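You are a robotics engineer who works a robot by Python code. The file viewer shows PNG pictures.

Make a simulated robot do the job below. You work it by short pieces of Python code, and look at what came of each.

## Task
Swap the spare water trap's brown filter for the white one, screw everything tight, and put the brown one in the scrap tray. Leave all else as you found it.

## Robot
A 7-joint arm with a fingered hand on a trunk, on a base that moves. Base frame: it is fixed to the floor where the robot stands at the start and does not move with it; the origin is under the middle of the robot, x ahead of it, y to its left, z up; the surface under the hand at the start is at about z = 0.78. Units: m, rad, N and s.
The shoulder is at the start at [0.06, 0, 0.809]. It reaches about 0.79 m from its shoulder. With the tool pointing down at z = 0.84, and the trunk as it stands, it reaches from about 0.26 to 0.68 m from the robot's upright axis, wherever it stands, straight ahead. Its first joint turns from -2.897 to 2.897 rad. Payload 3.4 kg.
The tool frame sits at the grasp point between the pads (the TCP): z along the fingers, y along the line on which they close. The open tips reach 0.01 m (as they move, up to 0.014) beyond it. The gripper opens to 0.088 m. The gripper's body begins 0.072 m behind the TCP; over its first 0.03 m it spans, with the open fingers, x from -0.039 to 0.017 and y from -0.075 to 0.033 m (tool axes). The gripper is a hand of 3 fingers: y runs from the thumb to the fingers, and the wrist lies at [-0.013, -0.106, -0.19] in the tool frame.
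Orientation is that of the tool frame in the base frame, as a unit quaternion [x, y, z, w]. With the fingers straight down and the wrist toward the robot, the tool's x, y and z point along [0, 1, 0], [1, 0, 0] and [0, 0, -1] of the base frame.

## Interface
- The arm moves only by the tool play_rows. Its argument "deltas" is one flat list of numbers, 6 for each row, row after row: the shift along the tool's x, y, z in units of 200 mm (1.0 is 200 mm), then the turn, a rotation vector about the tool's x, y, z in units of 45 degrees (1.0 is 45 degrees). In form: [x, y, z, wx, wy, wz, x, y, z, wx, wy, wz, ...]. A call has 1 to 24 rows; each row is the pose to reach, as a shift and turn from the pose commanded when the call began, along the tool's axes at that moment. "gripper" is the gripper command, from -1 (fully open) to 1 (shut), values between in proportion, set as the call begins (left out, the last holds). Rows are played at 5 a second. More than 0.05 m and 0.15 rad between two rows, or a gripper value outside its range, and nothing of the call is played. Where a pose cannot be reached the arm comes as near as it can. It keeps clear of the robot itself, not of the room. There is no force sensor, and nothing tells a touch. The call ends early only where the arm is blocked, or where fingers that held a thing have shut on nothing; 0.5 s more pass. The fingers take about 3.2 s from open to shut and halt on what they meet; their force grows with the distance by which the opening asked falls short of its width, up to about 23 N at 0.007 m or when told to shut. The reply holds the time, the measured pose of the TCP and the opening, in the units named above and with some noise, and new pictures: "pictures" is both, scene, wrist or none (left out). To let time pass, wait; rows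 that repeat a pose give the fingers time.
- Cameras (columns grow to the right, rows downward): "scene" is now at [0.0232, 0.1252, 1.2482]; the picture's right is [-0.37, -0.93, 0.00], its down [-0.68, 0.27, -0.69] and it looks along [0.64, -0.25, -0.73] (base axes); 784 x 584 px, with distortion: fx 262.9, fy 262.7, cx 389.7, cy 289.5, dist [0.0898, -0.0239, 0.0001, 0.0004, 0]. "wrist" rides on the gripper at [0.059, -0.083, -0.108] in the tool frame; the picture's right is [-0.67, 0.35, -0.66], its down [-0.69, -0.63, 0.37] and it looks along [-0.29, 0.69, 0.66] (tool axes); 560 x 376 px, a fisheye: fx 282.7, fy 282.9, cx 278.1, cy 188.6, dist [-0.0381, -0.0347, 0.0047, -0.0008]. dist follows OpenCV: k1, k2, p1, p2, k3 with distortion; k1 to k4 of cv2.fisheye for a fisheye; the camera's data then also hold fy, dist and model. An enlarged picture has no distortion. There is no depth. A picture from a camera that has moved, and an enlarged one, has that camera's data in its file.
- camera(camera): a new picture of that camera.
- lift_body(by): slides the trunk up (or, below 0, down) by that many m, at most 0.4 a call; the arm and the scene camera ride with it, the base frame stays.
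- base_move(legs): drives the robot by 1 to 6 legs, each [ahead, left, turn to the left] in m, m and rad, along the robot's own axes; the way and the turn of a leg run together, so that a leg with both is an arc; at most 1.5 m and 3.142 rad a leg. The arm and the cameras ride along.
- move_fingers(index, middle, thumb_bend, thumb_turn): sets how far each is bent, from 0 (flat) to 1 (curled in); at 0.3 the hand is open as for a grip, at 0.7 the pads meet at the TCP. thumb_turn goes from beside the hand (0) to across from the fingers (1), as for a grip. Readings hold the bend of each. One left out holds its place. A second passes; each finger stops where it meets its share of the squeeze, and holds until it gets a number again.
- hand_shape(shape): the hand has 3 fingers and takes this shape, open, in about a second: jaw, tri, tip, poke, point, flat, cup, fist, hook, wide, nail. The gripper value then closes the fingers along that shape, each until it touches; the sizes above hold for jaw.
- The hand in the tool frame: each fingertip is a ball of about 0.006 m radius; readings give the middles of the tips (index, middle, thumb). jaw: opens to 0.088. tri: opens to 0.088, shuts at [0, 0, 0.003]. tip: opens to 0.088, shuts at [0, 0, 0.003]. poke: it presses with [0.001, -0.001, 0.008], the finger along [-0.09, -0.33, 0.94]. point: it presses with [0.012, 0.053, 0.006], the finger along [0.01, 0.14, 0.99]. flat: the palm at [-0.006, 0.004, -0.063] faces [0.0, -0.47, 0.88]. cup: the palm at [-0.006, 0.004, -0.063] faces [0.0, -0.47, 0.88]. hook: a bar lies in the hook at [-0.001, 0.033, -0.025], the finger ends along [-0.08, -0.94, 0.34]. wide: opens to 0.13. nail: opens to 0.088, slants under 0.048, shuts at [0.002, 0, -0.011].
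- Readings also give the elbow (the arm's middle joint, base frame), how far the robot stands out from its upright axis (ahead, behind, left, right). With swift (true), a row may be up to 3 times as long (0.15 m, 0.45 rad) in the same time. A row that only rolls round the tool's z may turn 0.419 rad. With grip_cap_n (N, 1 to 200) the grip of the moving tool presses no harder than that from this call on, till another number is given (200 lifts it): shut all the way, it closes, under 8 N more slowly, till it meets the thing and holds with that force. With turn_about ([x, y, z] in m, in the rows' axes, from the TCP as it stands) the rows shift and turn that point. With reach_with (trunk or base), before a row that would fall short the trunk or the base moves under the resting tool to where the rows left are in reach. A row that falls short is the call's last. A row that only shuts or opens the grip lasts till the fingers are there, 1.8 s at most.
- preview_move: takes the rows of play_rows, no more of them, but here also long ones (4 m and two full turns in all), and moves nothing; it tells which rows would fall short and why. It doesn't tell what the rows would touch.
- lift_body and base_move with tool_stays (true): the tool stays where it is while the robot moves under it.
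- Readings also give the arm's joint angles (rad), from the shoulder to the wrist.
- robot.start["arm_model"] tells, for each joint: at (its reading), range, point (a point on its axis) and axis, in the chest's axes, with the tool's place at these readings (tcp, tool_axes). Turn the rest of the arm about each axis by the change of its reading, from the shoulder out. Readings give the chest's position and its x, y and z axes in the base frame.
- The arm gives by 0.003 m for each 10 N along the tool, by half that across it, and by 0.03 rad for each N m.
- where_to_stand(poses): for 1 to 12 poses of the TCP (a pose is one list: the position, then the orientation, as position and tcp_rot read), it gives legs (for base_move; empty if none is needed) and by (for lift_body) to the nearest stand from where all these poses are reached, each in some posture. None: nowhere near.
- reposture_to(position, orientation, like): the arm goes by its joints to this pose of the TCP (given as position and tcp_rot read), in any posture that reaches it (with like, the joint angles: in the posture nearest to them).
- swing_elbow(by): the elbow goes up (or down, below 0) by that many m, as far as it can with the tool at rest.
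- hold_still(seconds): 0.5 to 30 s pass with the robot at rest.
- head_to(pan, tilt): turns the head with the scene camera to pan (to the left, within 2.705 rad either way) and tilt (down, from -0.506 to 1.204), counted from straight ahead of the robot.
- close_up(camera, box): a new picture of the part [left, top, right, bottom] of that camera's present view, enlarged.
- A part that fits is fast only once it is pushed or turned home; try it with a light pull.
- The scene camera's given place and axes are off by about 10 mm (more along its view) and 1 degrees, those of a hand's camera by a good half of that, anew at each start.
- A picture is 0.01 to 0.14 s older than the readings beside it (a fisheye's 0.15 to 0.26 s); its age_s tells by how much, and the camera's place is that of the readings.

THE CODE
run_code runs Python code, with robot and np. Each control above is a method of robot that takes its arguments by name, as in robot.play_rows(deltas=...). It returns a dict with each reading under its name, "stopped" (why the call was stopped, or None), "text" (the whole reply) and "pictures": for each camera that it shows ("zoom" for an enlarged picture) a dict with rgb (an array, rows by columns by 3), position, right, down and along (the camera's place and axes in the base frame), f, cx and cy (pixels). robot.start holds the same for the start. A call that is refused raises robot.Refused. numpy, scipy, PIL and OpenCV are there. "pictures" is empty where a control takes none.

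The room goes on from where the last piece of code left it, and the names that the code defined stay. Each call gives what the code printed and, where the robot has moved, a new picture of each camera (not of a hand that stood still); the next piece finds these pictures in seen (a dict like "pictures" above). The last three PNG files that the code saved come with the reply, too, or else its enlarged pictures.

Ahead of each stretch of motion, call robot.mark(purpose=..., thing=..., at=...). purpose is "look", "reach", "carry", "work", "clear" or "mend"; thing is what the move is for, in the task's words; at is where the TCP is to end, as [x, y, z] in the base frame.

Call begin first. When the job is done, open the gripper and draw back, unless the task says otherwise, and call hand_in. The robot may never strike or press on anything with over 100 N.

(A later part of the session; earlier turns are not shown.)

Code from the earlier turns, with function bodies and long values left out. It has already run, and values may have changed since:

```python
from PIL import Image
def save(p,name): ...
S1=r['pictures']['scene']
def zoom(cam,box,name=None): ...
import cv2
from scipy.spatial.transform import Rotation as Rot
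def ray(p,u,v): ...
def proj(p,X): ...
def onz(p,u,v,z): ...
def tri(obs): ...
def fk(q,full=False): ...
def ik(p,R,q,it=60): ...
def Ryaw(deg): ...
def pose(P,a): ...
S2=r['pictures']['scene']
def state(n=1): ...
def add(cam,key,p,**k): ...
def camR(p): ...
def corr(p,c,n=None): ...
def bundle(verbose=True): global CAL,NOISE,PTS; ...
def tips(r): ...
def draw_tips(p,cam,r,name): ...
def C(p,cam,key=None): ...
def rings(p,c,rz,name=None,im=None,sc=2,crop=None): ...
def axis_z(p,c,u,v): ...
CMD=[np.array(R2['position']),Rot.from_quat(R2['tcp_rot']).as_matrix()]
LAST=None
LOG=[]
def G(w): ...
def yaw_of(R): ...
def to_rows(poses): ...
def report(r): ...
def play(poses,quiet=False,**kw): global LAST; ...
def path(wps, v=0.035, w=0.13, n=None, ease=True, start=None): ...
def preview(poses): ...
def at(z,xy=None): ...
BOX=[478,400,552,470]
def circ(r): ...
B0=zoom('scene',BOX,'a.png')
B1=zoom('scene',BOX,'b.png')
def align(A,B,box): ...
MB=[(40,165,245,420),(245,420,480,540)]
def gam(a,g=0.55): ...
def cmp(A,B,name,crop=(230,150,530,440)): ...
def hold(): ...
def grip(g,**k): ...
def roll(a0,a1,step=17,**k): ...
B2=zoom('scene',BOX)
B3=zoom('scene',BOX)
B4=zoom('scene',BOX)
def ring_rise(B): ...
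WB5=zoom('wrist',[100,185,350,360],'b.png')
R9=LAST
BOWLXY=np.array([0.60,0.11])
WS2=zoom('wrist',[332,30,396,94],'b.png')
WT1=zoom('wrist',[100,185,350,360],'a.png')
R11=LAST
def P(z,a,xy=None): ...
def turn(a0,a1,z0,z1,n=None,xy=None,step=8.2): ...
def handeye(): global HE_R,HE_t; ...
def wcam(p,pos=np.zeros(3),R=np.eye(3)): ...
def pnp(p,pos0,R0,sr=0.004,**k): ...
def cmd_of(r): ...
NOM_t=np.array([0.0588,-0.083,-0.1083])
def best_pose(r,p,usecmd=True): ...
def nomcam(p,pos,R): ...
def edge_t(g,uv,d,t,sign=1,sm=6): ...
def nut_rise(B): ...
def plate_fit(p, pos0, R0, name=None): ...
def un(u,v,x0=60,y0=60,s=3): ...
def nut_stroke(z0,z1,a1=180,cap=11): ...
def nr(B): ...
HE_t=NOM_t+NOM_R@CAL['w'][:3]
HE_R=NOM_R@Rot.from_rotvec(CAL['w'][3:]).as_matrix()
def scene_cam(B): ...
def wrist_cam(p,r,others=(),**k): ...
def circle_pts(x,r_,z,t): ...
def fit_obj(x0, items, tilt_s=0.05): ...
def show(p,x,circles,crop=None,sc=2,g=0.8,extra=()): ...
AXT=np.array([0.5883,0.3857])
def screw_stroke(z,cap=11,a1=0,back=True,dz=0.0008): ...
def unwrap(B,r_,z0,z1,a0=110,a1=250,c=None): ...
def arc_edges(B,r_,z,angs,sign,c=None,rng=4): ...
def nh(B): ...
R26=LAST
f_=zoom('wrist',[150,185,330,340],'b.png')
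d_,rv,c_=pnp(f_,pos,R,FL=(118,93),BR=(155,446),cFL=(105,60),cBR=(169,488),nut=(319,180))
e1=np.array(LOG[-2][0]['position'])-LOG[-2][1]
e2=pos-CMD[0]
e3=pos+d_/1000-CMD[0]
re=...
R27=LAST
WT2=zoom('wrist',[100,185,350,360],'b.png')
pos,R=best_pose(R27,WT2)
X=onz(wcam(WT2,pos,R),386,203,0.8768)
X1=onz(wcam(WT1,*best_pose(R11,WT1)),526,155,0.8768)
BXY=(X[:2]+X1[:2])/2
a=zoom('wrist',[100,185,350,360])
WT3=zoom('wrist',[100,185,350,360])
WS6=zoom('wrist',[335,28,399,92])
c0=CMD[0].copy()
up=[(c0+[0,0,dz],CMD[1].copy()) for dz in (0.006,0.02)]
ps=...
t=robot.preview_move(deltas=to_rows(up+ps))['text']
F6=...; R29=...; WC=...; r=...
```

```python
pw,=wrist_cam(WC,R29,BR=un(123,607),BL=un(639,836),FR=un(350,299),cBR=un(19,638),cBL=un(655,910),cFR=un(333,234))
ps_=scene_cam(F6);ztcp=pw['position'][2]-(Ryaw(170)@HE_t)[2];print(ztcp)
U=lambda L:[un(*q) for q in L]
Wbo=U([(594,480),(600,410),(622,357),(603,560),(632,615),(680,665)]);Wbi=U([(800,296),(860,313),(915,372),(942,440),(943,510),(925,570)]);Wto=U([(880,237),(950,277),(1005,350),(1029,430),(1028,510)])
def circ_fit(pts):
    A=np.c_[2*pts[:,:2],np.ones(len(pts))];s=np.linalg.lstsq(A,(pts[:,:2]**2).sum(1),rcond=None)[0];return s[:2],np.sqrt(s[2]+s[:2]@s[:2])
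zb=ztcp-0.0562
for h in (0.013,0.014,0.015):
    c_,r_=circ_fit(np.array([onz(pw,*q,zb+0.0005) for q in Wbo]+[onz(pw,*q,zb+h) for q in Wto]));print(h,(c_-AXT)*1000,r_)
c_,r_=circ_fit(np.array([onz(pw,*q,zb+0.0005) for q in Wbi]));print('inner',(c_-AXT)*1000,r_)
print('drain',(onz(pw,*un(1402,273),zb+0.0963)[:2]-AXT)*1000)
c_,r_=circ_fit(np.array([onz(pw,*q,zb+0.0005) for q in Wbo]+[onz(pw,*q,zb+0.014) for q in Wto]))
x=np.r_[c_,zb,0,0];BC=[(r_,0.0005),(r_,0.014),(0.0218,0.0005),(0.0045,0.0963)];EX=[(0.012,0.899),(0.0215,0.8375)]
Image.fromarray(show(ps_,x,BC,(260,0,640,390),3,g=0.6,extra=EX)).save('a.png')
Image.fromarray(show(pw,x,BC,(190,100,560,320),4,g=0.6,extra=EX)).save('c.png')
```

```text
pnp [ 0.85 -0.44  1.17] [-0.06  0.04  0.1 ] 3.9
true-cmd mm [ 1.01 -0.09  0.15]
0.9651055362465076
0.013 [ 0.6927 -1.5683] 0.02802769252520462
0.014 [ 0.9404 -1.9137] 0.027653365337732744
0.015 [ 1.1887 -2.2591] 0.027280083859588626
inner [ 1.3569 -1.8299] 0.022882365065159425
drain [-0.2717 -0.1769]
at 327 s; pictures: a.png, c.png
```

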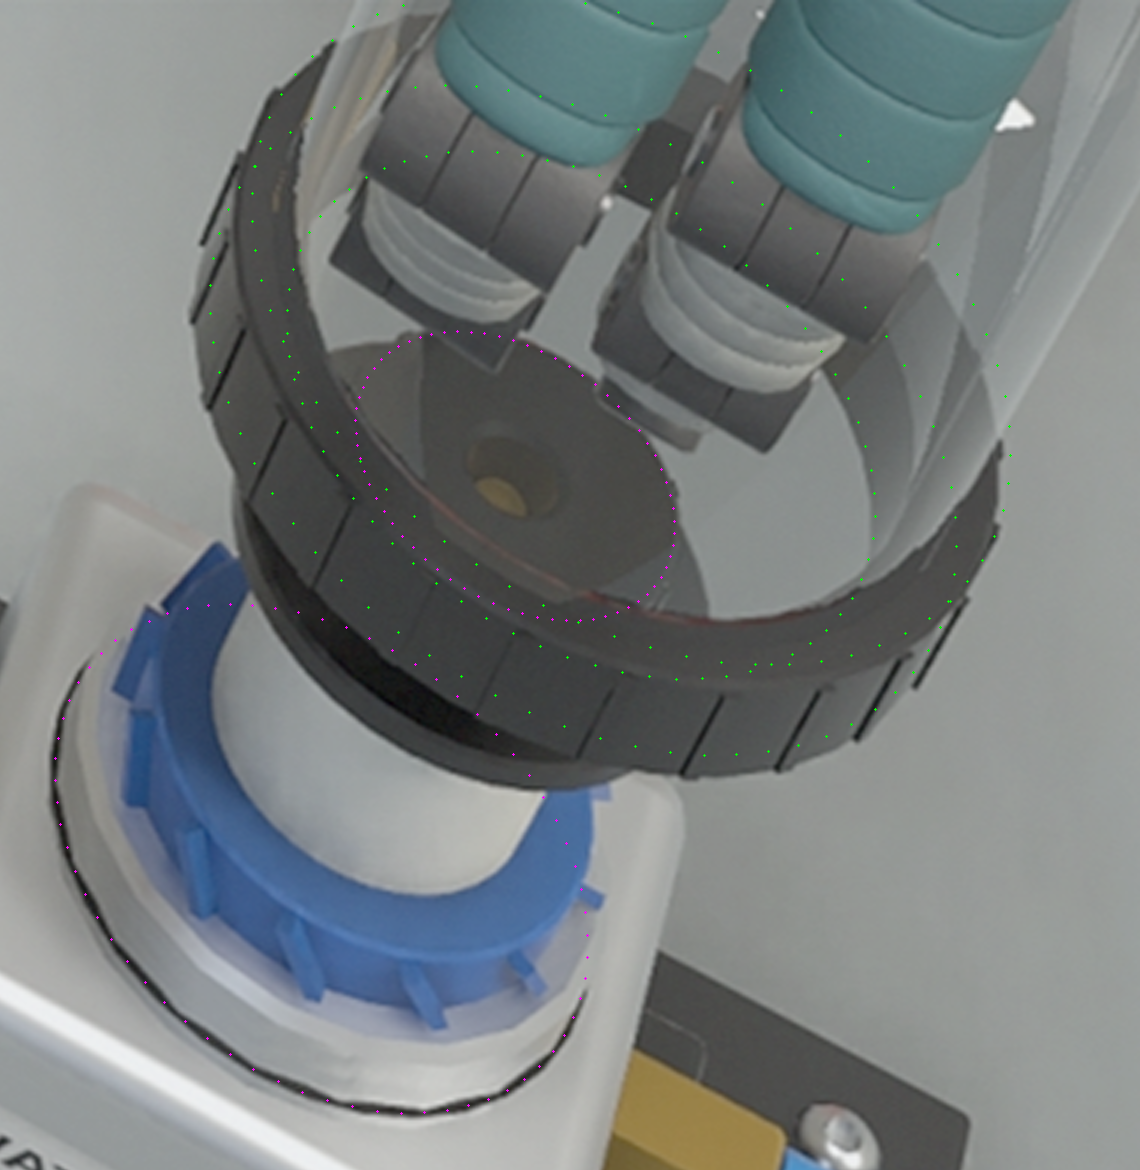

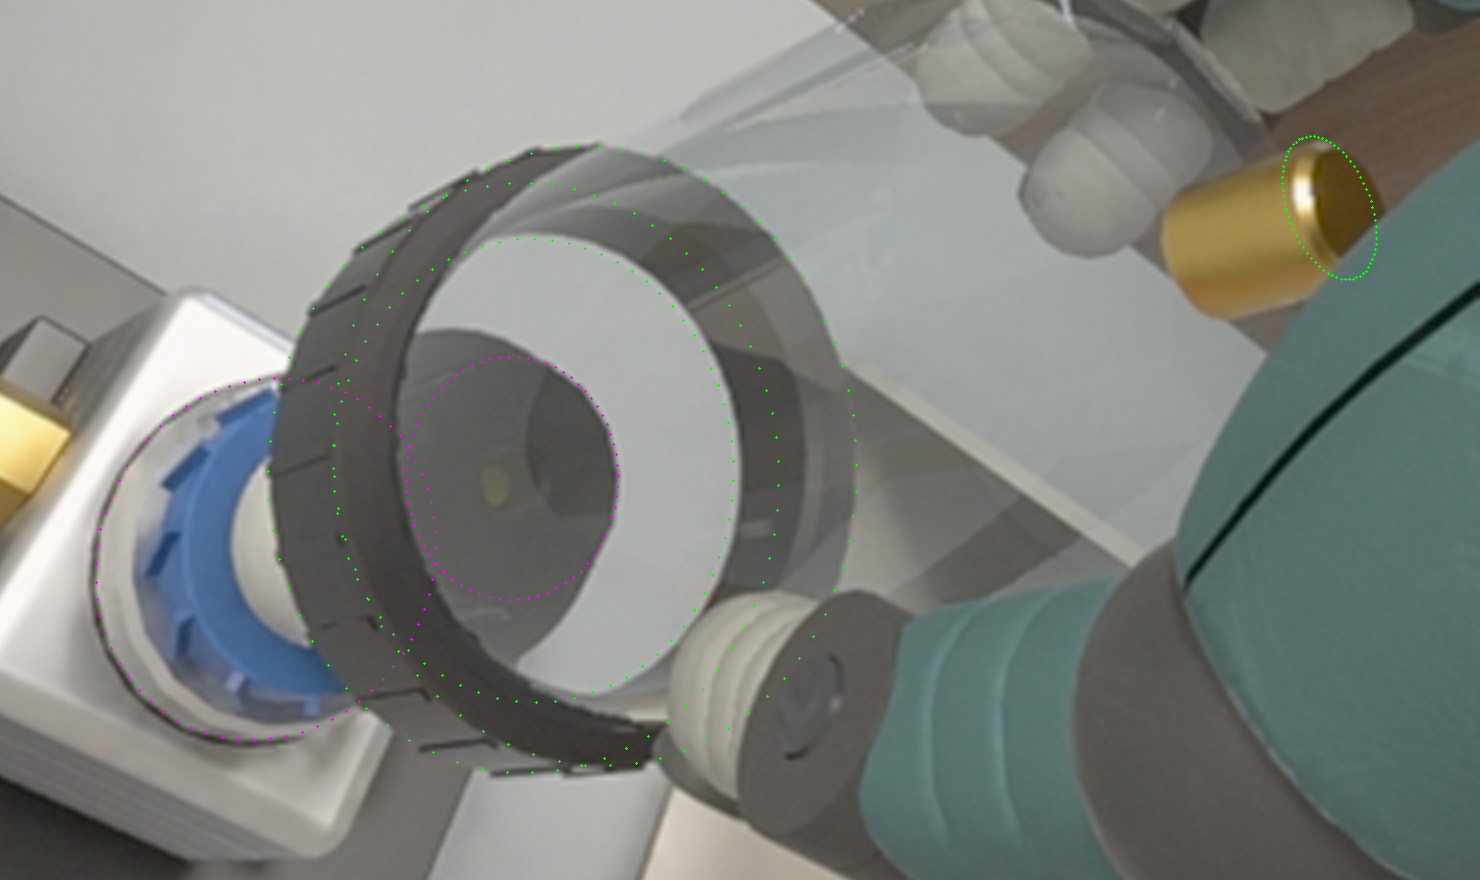

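```python
US=lambda L:[un(*q,x0=260,y0=0) for q in L]
Sbo=US([(195,345),(207,410),(690,777),(740,775),(780,770),(857,741),(317,590),(477,713),(578,758)]);Sto=US([(1001,470),(997,530),(333,45),(275,92)]);Sbi=US([(868,480),(874,540),(840,400)])
for ro,h in ((0.028,0.013),(0.028,0.014),(0.0282,0.013),(0.0284,0.0125)):
    items=[(pw,ro,0.0005,Wbo),(pw,ro,h,Wto),(pw,0.0225,0.0005,Wbi),(ps_,ro,0.0005,Sbo),(ps_,ro,h,Sto),(ps_,0.0225,0.0005,Sbi)]
    xf=fit_obj(x,items,tilt_s=0.005);print(ro,h,(xf[:2]-AXT)*1000,xf[2],np.degrees(xf[3:]),'drain',(onz(pw,*un(1402,273),xf[2]+0.097)[:2]-AXT)*1000)
```

```text
rms px 0.88
0.028 0.013 [-0.078  -1.5302] 0.9078085320713408 [ 0.0836 -0.1529] drain [-0.662   0.2775]
rms px 0.82
0.028 0.014 [ 0.0535 -1.564 ] 0.9074840895855243 [ 0.0102 -0.0898] drain [-0.981   0.6489]
rms px 0.72
0.0282 0.013 [ 0.0295 -1.5119] 0.9078563585519644 [ 0.088  -0.0829] drain [-0.615   0.2228]
rms px 0.8
0.0284 0.0125 [ 0.07   -1.4482] 0.9080842520496195 [ 0.1021 -0.0663] drain [-0.3909 -0.0381]
at 327 s; pictures: none, as the robot has not moved
```

```python
Rt_true=camR(pw)@HE_R.T;pt_true=pw['position']-Rt_true@HE_t
bot=np.r_[AXT+[0.0,-0.0015],0.9078];top=np.r_[AXT+[-0.0006,0.0002],0.9078+0.097]
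cb=Rt_true.T@(bot-pt_true);ax=Rt_true.T@(top-bot);ax/=np.linalg.norm(ax);print(cb,ax)
rv=np.cross(ax,[0,0,-1.]);RT=Rot.from_rotvec(rv).as_matrix();print(RT@ax)
OFF=pt_true-CMD[0];print(OFF)
def PB(zb,a,k=1.0):
    R=Ryaw(a)@RT;return (np.r_[AXT,zb]-R@cb-k*OFF,R)
ps=[PB(z,a) for z,a in [(0.905,172),(0.899,175),(0.891,178),(0.882,180),(0.873,180),(0.864,180),(0.857,180),(0.852,180),(0.850,180)]]
print(ps[0][0]-CMD[0])
preview(ps)
r=play(ps,pictures='both');R30=LAST
WD=zoom('wrist',[100,185,350,360]);F7=zoom('scene',BOX)
Image.fromarray(gam(cv2.resize(WD['rgb'][60:420,60:560],None,fx=3,fy=3,interpolation=cv2.INTER_CUBIC),0.7)).save('c.png')
BC=[(0.0282,0.0005),(0.0282,0.013),(0.0045,0.097)]
Image.fromarray(show(scene_cam(F7),np.r_[AXT,0.850,0,0],BC,(220,90,580,450),3,g=0.6)).save('a.png')
```

```text
[ 0.0018 -0.0013  0.0574] [-0.0156  0.0102 -0.9998]
[-0.  0. -1.]
[ 0.001  -0.0001  0.0002]
[ 0.0003  0.0005 -0.0028]
every row is in reach
fingertips at the last pose, as now bent (base frame): [[0.56, 0.381, 0.903], [0.562, 0.397, 0.904], [0.616, 0.387, 0.903]]
t 329.1 stop None pos [0.5863 0.3877 0.9074] err mm [-0.3  1.   0.2] yaw 180.2 roterr deg [-0.24  0.22  0.17] w 0.0402
   q [-0.393, 0.639, -0.112, 1.306, 0.255, 1.836, -2.88] tips [[0.0046, 0.0265, 0.0031], [-0.0093, 0.0244, 0.0033], [-0.0001, -0.0305, 0.0028]] chest [0.1753, 0.2467, 0.9886]
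at 329 s; pictures: scene, wrist, c.png, a.png
```

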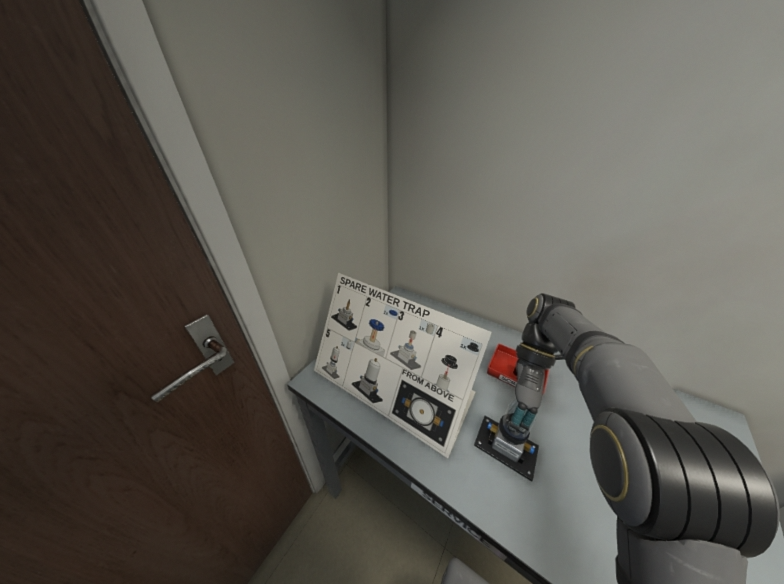

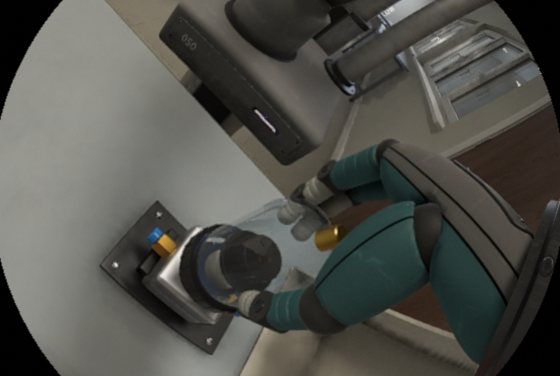

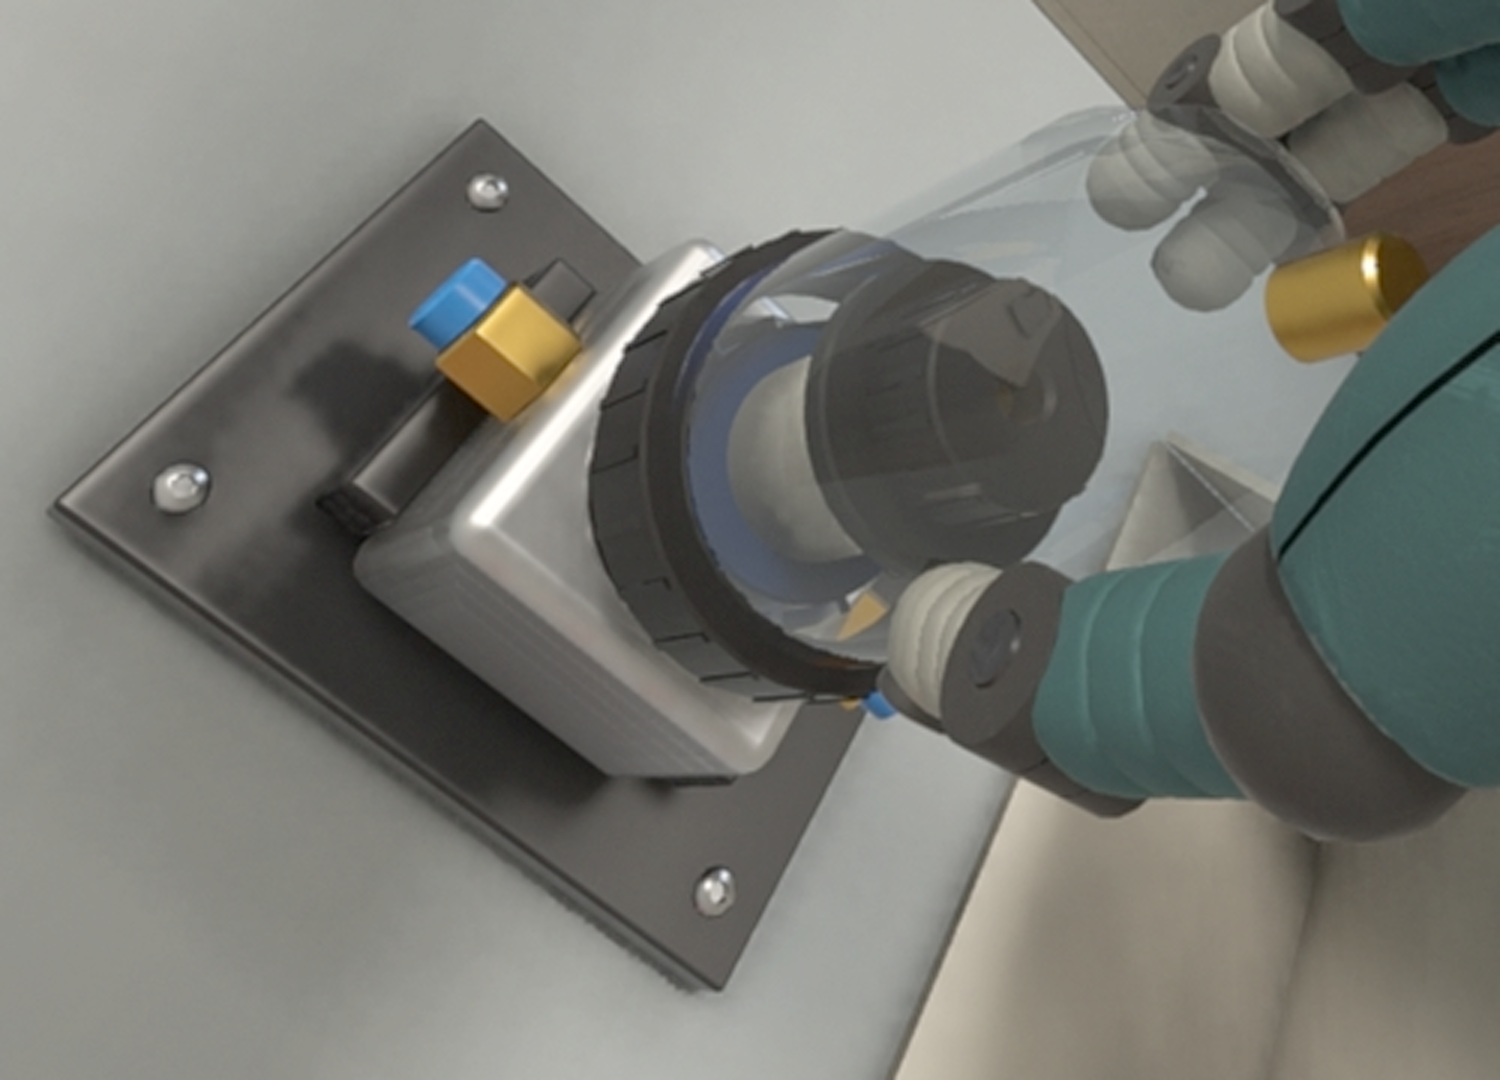

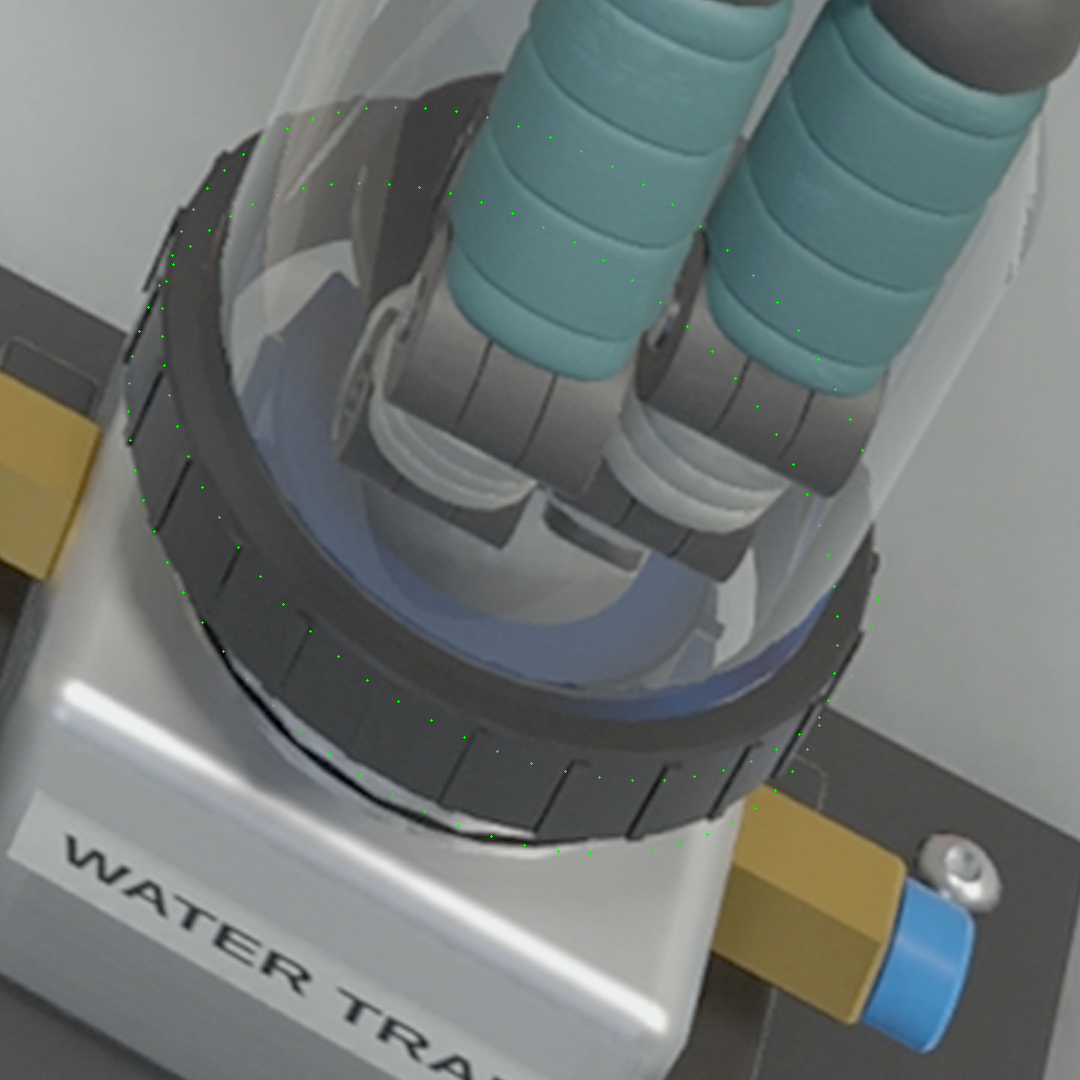

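```python
pw,=wrist_cam(WD,R30,BR=un(181,487),BL=un(715,891),FR=un(488,191),cBR=un(56,501),cBL=un(721,991),cFR=un(480,118))
ps_=scene_cam(F7);US=lambda L:[un(*q,x0=220,y0=90) for q in L]
items=[(pw,.0282,0.0005,U([(587,480),(602,402),(627,350),(600,557),(628,612),(700,682)])),(pw,.0282,0.013,U([(830,229),(880,240)])),
(ps_,.0282,0.0005,US([(129,442),(155,530),(535,833),(634,838),(712,818),(775,776),(441,800)])),(ps_,.0282,0.013,US([(225,153),(262,128),(340,102),(876,560),(863,632)]))]
xf=fit_obj(np.r_[AXT,0.85,0,0],items,tilt_s=0.005);eo=xf[:3]-np.r_[AXT,0.85];print(eo*1000,'drain',(onz(pw,*un(1403,280),xf[2]+0.097)[:2]-AXT)*1000)
if np.abs(eo).max()<0.0025:
    OFF=OFF+eo*[0.8,0.8,0.5]
    r=play([PB(z,180) for z in (0.8485,0.8465,0.8445,0.8425,0.8405,0.8385,0.8370)],pictures='both');R31=LAST
    WE=zoom('wrist',[100,185,350,360]);F8=zoom('scene',BOX)
    Image.fromarray(np.hstack([WD['rgb'],WE['rgb']])).save('b.png')
    cmp(B4,F8,'a.png')
```

```text
pnp [0.37 0.11 0.98] [-0.05  0.07  0.14] 3.4
true-cmd mm [0.53 0.5  0.91]
rms px 0.6
[0.2041 0.5711 1.2173] drain [0.6486 0.6655]
t 330.6 stop None pos [0.5858 0.3873 0.8951] err mm [-0.6  1.   1.5] yaw 180.2 roterr deg [-0.24  0.22  0.17] w 0.0398
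   q [-0.391, 0.653, -0.108, 1.326, 0.253, 1.803, -2.889] tips [[0.0046, 0.0265, 0.0031], [-0.0093, 0.0244, 0.0033], [0.0002, -0.03, 0.0024]] chest [0.1753, 0.2465, 0.9886]
shift [-0.6626 -0.4427]
at 331 s; pictures: scene, wrist, b.png, a.png
```

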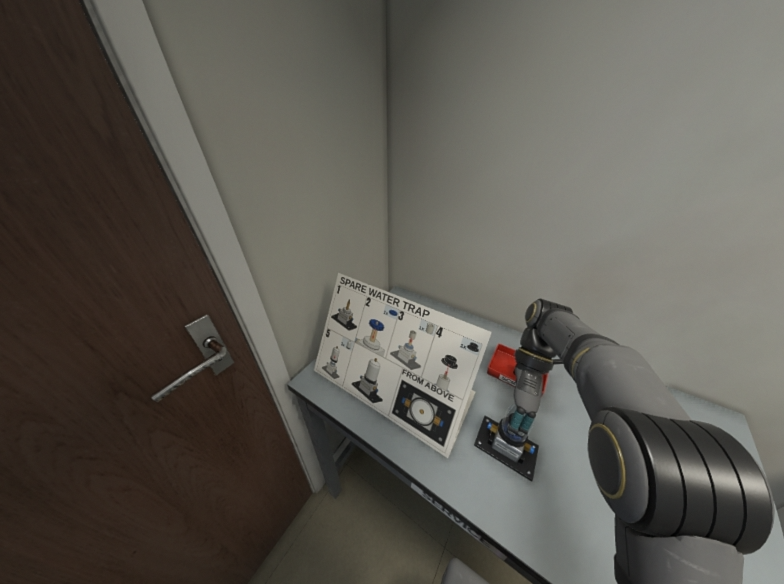

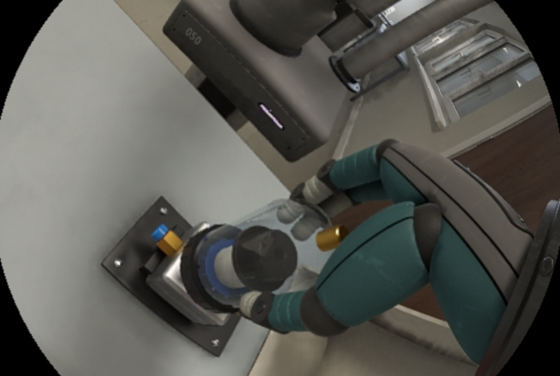

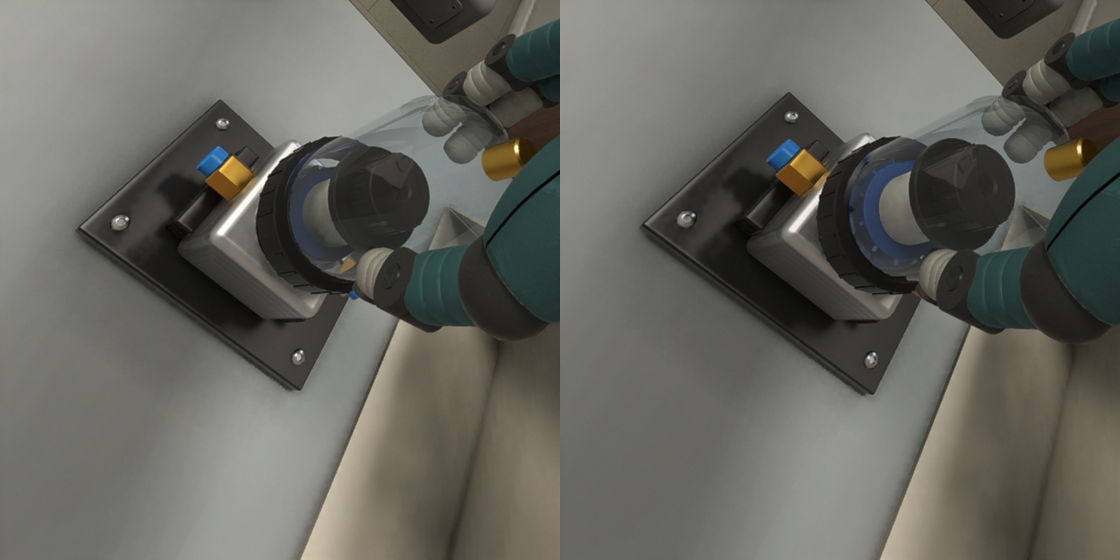

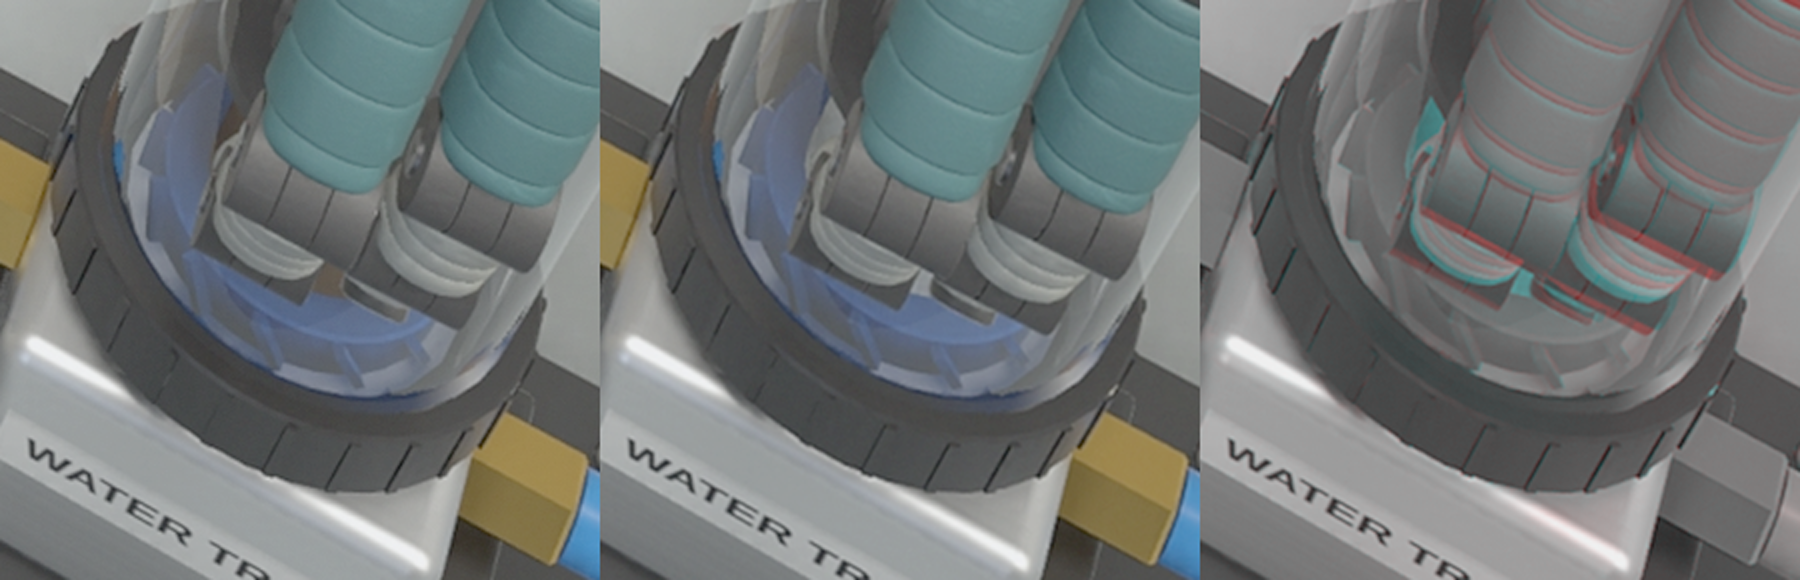

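```python
def rr(B):
    b,sh=align(B0['rgb'],B['rgb'],MB);g=np.log(b.mean(2).astype(float)+5)
    d=np.array([1.0279,-1.9281]);out=[]
    for ang in np.radians(np.arange(168,215,1.0)):
        uv=proj(C(B0,'s'),[0.5883+0.0282*np.cos(ang),0.3857+0.0282*np.sin(ang),0.836])[0]
        t=np.arange(-4,6,0.05);out.append(edge_t(g,uv,d,t,sign=-1,sm=8)[0])
    return round(float(np.median(out)),2)
print([rr(B) for B in (B0,B1,B2,B3,B4,F8)])
robot.mark(purpose='work',thing="water trap's bowl: screw on",at=list(at(0.891)))
n=23;st=np.ones(n);st[0]=st[-1]=0.5;s=np.cumsum(st)/st.sum()
ps=[]
for x_ in s:
    p_,R_=PB(0.8370-0.001*x_,180*(1-x_));ps.append((p_+x_*OFF*[0.7,0.7,0],R_))
r=play(ps,pictures='both');print(circ(r));a=zoom('wrist',[100,185,350,360])
CT=np.array([-0.0003,-0.001,0]);AXP=np.array([0.5880,0.3856])
grip(G(0.066),quiet=True)
r=play(turn(0,180,0.8926,0.8935,step=17),pictures='both')
G1=zoom('scene',BOX);print(rr(G1));cmp(B3,G1,'a.png');Image.fromarray(np.hstack([WE['rgb'],a['rgb']])).save('b.png')
```

```text
[-0.05, 0.9, 1.95, 2.85, 3.75, 3.75]
t 335.6 stop None pos [0.5888 0.3851 0.8927] err mm [0.1 0.5 0.1] yaw 0.4 roterr deg [0.08 0.1  0.4 ] w 0.0401
   q [-0.002, -0.091, 0.464, 2.327, -0.702, 0.391, 1.054] tips [[0.0049, 0.0272, 0.003], [-0.0091, 0.0254, 0.0035], [-0.0003, -0.0293, 0.0024]] chest [0.1751, 0.2463, 0.9882]
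(array([ 0.0014, -0.001 ]), np.float64(0.02838360054877482))
t 340.1 stop None pos [0.587  0.3854 0.8934] err mm [ 0.   0.1 -0.1] yaw 180.0 roterr deg [-0.   -0.16  0.  ] w 0.0663
   q [-0.394, 0.644, -0.108, 1.339, 0.241, 1.785, -2.883] tips [[0.0043, 0.0392, 0.0029], [-0.0094, 0.0389, 0.0037], [0.0005, -0.0397, 0.0029]] chest [0.1753, 0.2467, 0.9882]
2.85
shift [-2.0466 -1.1846]
at 340 s; pictures: scene, wrist, a.png, b.png
```

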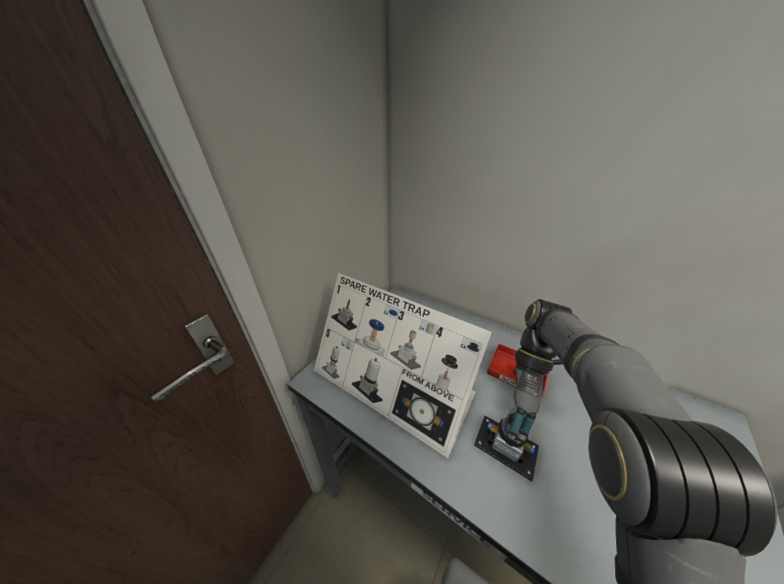

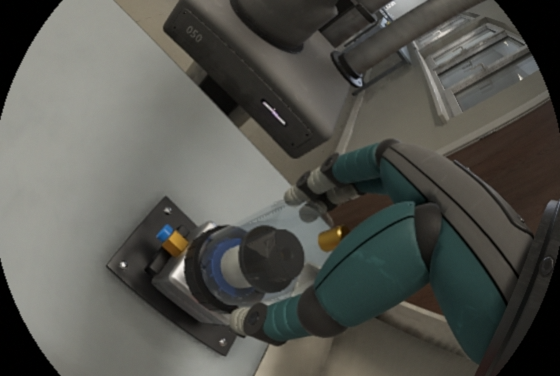

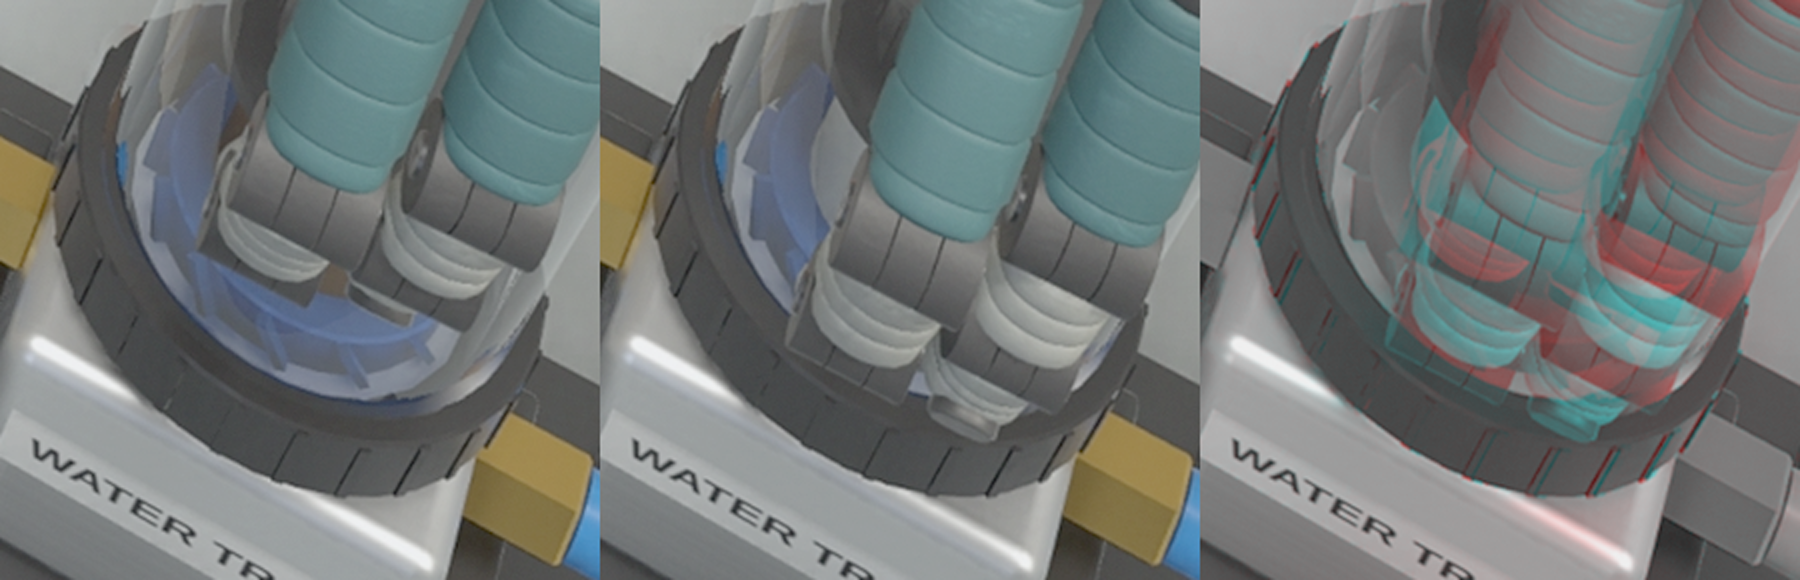

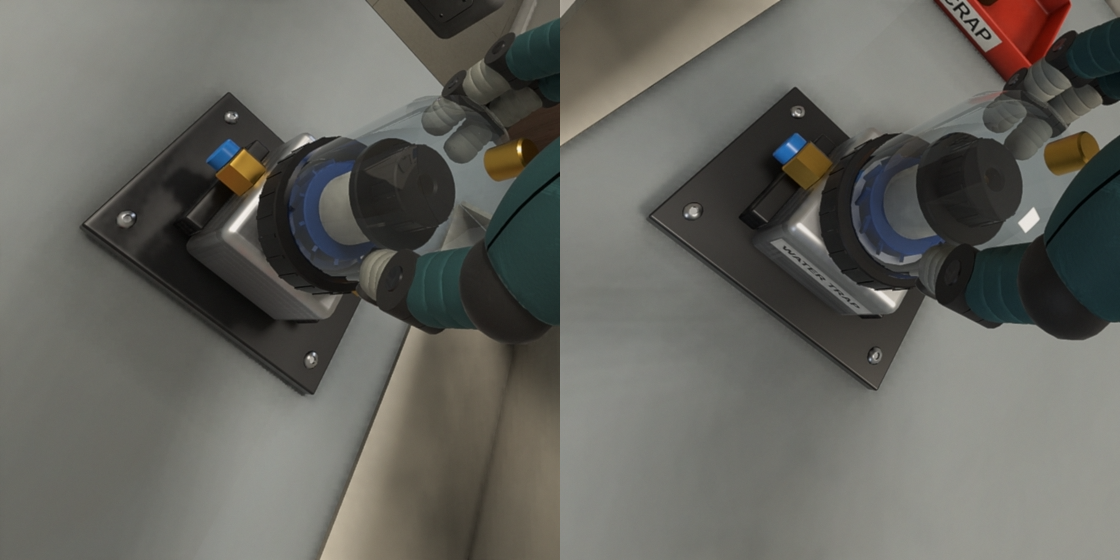

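```python
z=0.8935;prev=rr(G1);GS=[]
for k in range(3):
    r=grip(1.0,grip_cap_n=(16 if k<2 else 200),quiet=True);a=zoom('wrist',[100,185,350,360])
    r=play(turn(180,0,z,z-0.0013),pictures='both');b=zoom('wrist',[100,185,350,360])
    g_=zoom('scene',BOX);GS.append(g_);cur=rr(g_);print('half turns',k+2,cur)
    if r['stopped'] or prev-cur<0.5 or k==2: break
    prev=cur
    grip(G(0.066),quiet=True);z-=0.001
    play(turn(0,180,CMD[0][2],z,step=17),quiet=True)
cmp(B0,g_,'a.png');Image.fromarray(gam(cv2.resize(np.hstack([a['rgb'][70:340,230:560],b['rgb'][70:340,230:560]]),None,fx=2.5,fy=2.5,interpolation=cv2.INTER_CUBIC))).save('b.png')
```

```text
t 347.6 stop None pos [0.5881 0.3863 0.8917] err mm [-0.9  0.4 -0.5] yaw 0.0 roterr deg [0.16 0.   0.  ] w 0.0399
   q [-0.079, -0.084, 0.382, 2.327, -0.691, 0.382, 1.051] tips [[0.0048, 0.0265, 0.003], [-0.0105, 0.0256, 0.0039], [0.0007, -0.0296, 0.0018]] chest [0.1751, 0.2464, 0.9884]
half turns 2 1.85
t 360.0 stop None pos [0.5887 0.3873 0.8908] err mm [-0.3  1.4 -0.4] yaw -0.2 roterr deg [-0.08  0.08 -0.24] w 0.0406
   q [-0.105, -0.08, 0.36, 2.327, -0.707, 0.391, 1.068] tips [[0.0046, 0.027, 0.003], [-0.0091, 0.0269, 0.0032], [0.0011, -0.0294, 0.0023]] chest [0.1754, 0.2466, 0.9884]
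half turns 3 0.8
t 372.6 stop None pos [0.5893 0.3877 0.8909] err mm [0.3 1.8 0.7] yaw 0.6 roterr deg [ 0.   -0.16  0.57] w 0.0364
   q [-0.206, -0.07, 0.262, 2.327, -0.742, 0.382, 1.089] tips [[0.006, 0.0246, 0.0024], [-0.0096, 0.0245, 0.0038], [-0.0036, -0.0296, 0.0024]] chest [0.1759, 0.2467, 0.9881]
half turns 4 -0.15
shift [-0.0542  3.0738]
at 373 s; pictures: scene, wrist, a.png, b.png
```

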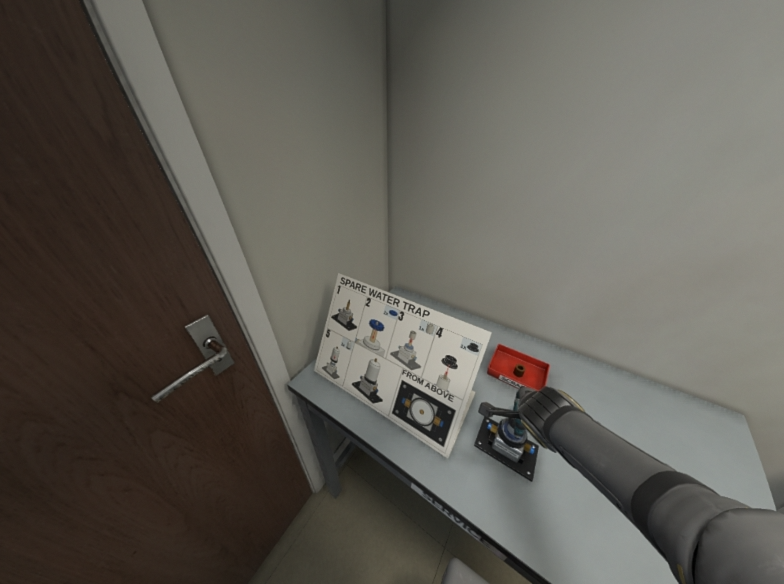

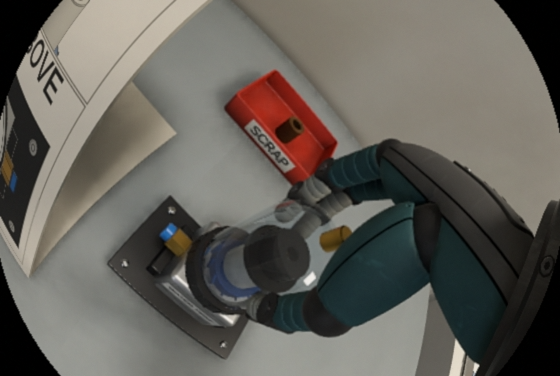

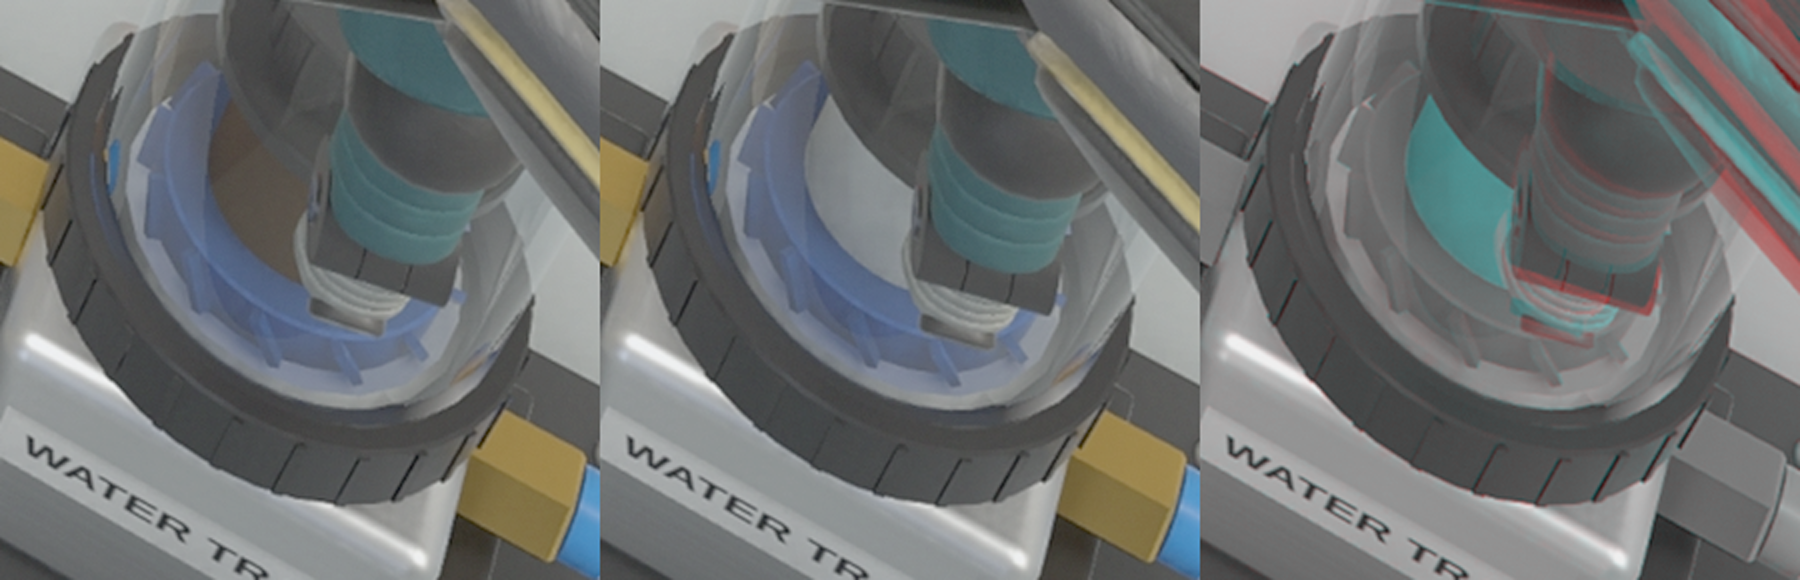

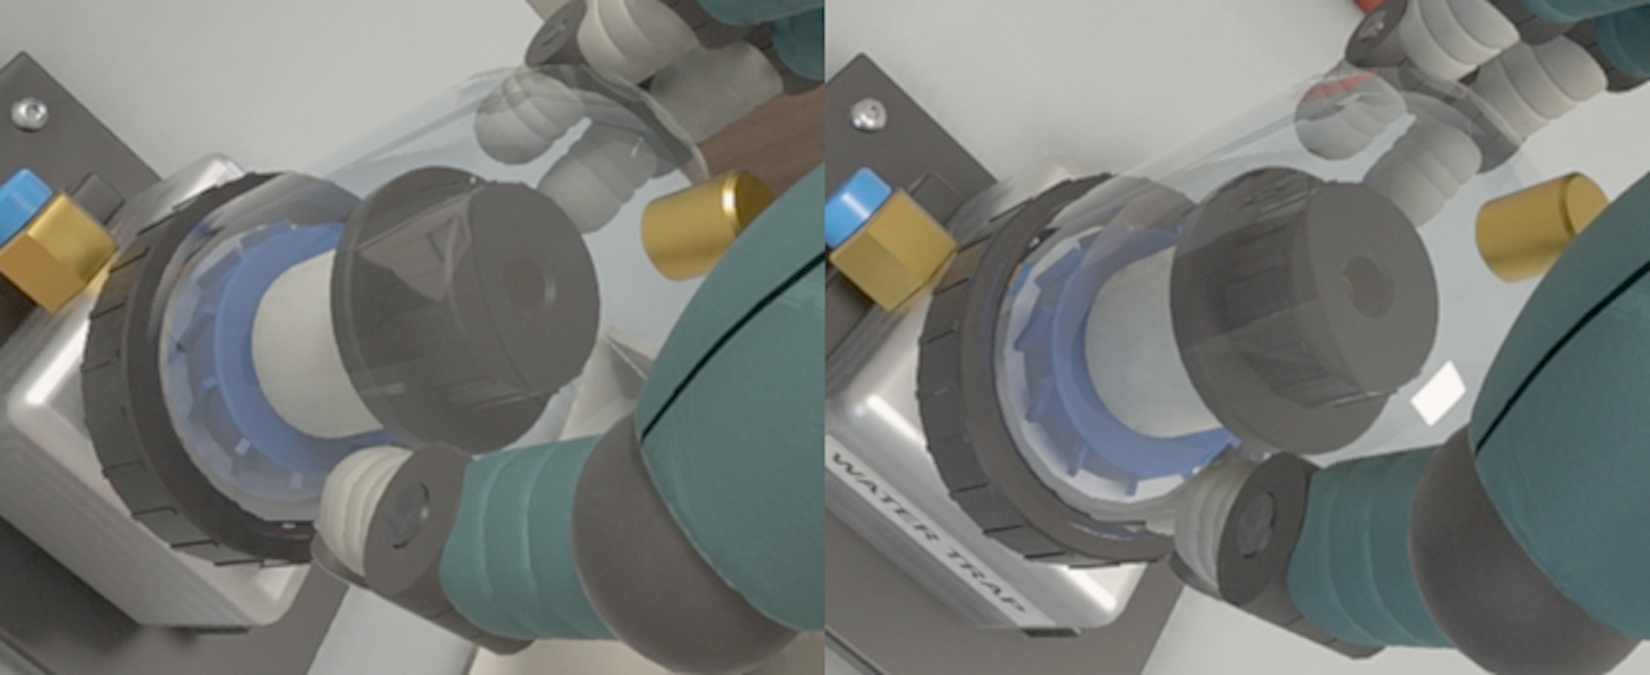

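```python
bt,e1=tri([(C(S1,'s','s1'),425,202),(C(S2,'s','s2'),492,332),(wcam(R9['pictures']['wrist'],*best_pose(R9,WB5)),521,121)])
bb,e2=tri([(C(S1,'s','s1'),391,313),(C(S2,'s','s2'),449,457),(wcam(R9['pictures']['wrist'],*best_pose(R9,WB5)),174,131)]);print(bt,e1,bb,e2)
def dist_edge(X):
    u=(bt-bb);t=np.clip((X-bb)@u/(u@u),0,1);return np.linalg.norm(X-bb-t*u)
dd={a:round(dist_edge(P(0.89,a)[0]+Ryaw(a)@NOM_t),3) for a in (0,-10,-22,-30)};print(dd)
def unwrapB(B): return unwrap(B,0.0282,0.837,0.847,a0=130,a1=250,c=AXT)
ps=turn(0,-22,0.8902,0.8900,step=6);t=robot.preview_move(deltas=to_rows(ps))['text'];print(t)
if dd[-22]>0.055 and t.startswith('every'):
    r=play(ps,pictures='both');g5=zoom('scene',BOX);print(rr(g5));c=zoom('wrist',[100,185,350,360])
    cmp(g_,g5,'a.png');Image.fromarray(np.vstack([unwrapB(B) for B in (B0,GS[1],GS[2],g5)])).save('c.png')
    Image.fromarray(gam(cv2.resize(np.hstack([b['rgb'][70:340,230:560],c['rgb'][70:340,230:560]]),None,fx=2.5,fy=2.5,interpolation=cv2.INTER_CUBIC))).save('b.png')
```

```text
[0.6426 0.4808 1.0451] [0.0012, 0.0017, 0.002] [0.4937 0.4877 0.7862] [0.0029, 0.0032, 0.0009]
{0: np.float64(0.103), -10: np.float64(0.089), -22: np.float64(0.072), -30: np.float64(0.06)}
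every row is in reach
fingertips at the last pose, as now bent (base frame): [[0.614, 0.382, 0.886], [0.608, 0.368, 0.886], [0.56, 0.393, 0.888]]
t 374.1 stop None pos [0.5907 0.3883 0.8903] err mm [1.7 2.8 0.3] yaw -19.8 roterr deg [ 0.   -0.41  2.21] w 0.0355
   q [-0.234, 0.009, 0.349, 2.246, -0.899, 0.668, 1.593] tips [[0.0076, 0.0246, 0.0031], [-0.0082, 0.0262, 0.0037], [-0.0106, -0.029, 0.0028]] chest [0.1761, 0.247, 0.9881]
-0.2
shift [1.1241 1.178 ]
at 374 s; pictures: scene, wrist, a.png, c.png, b.png
```

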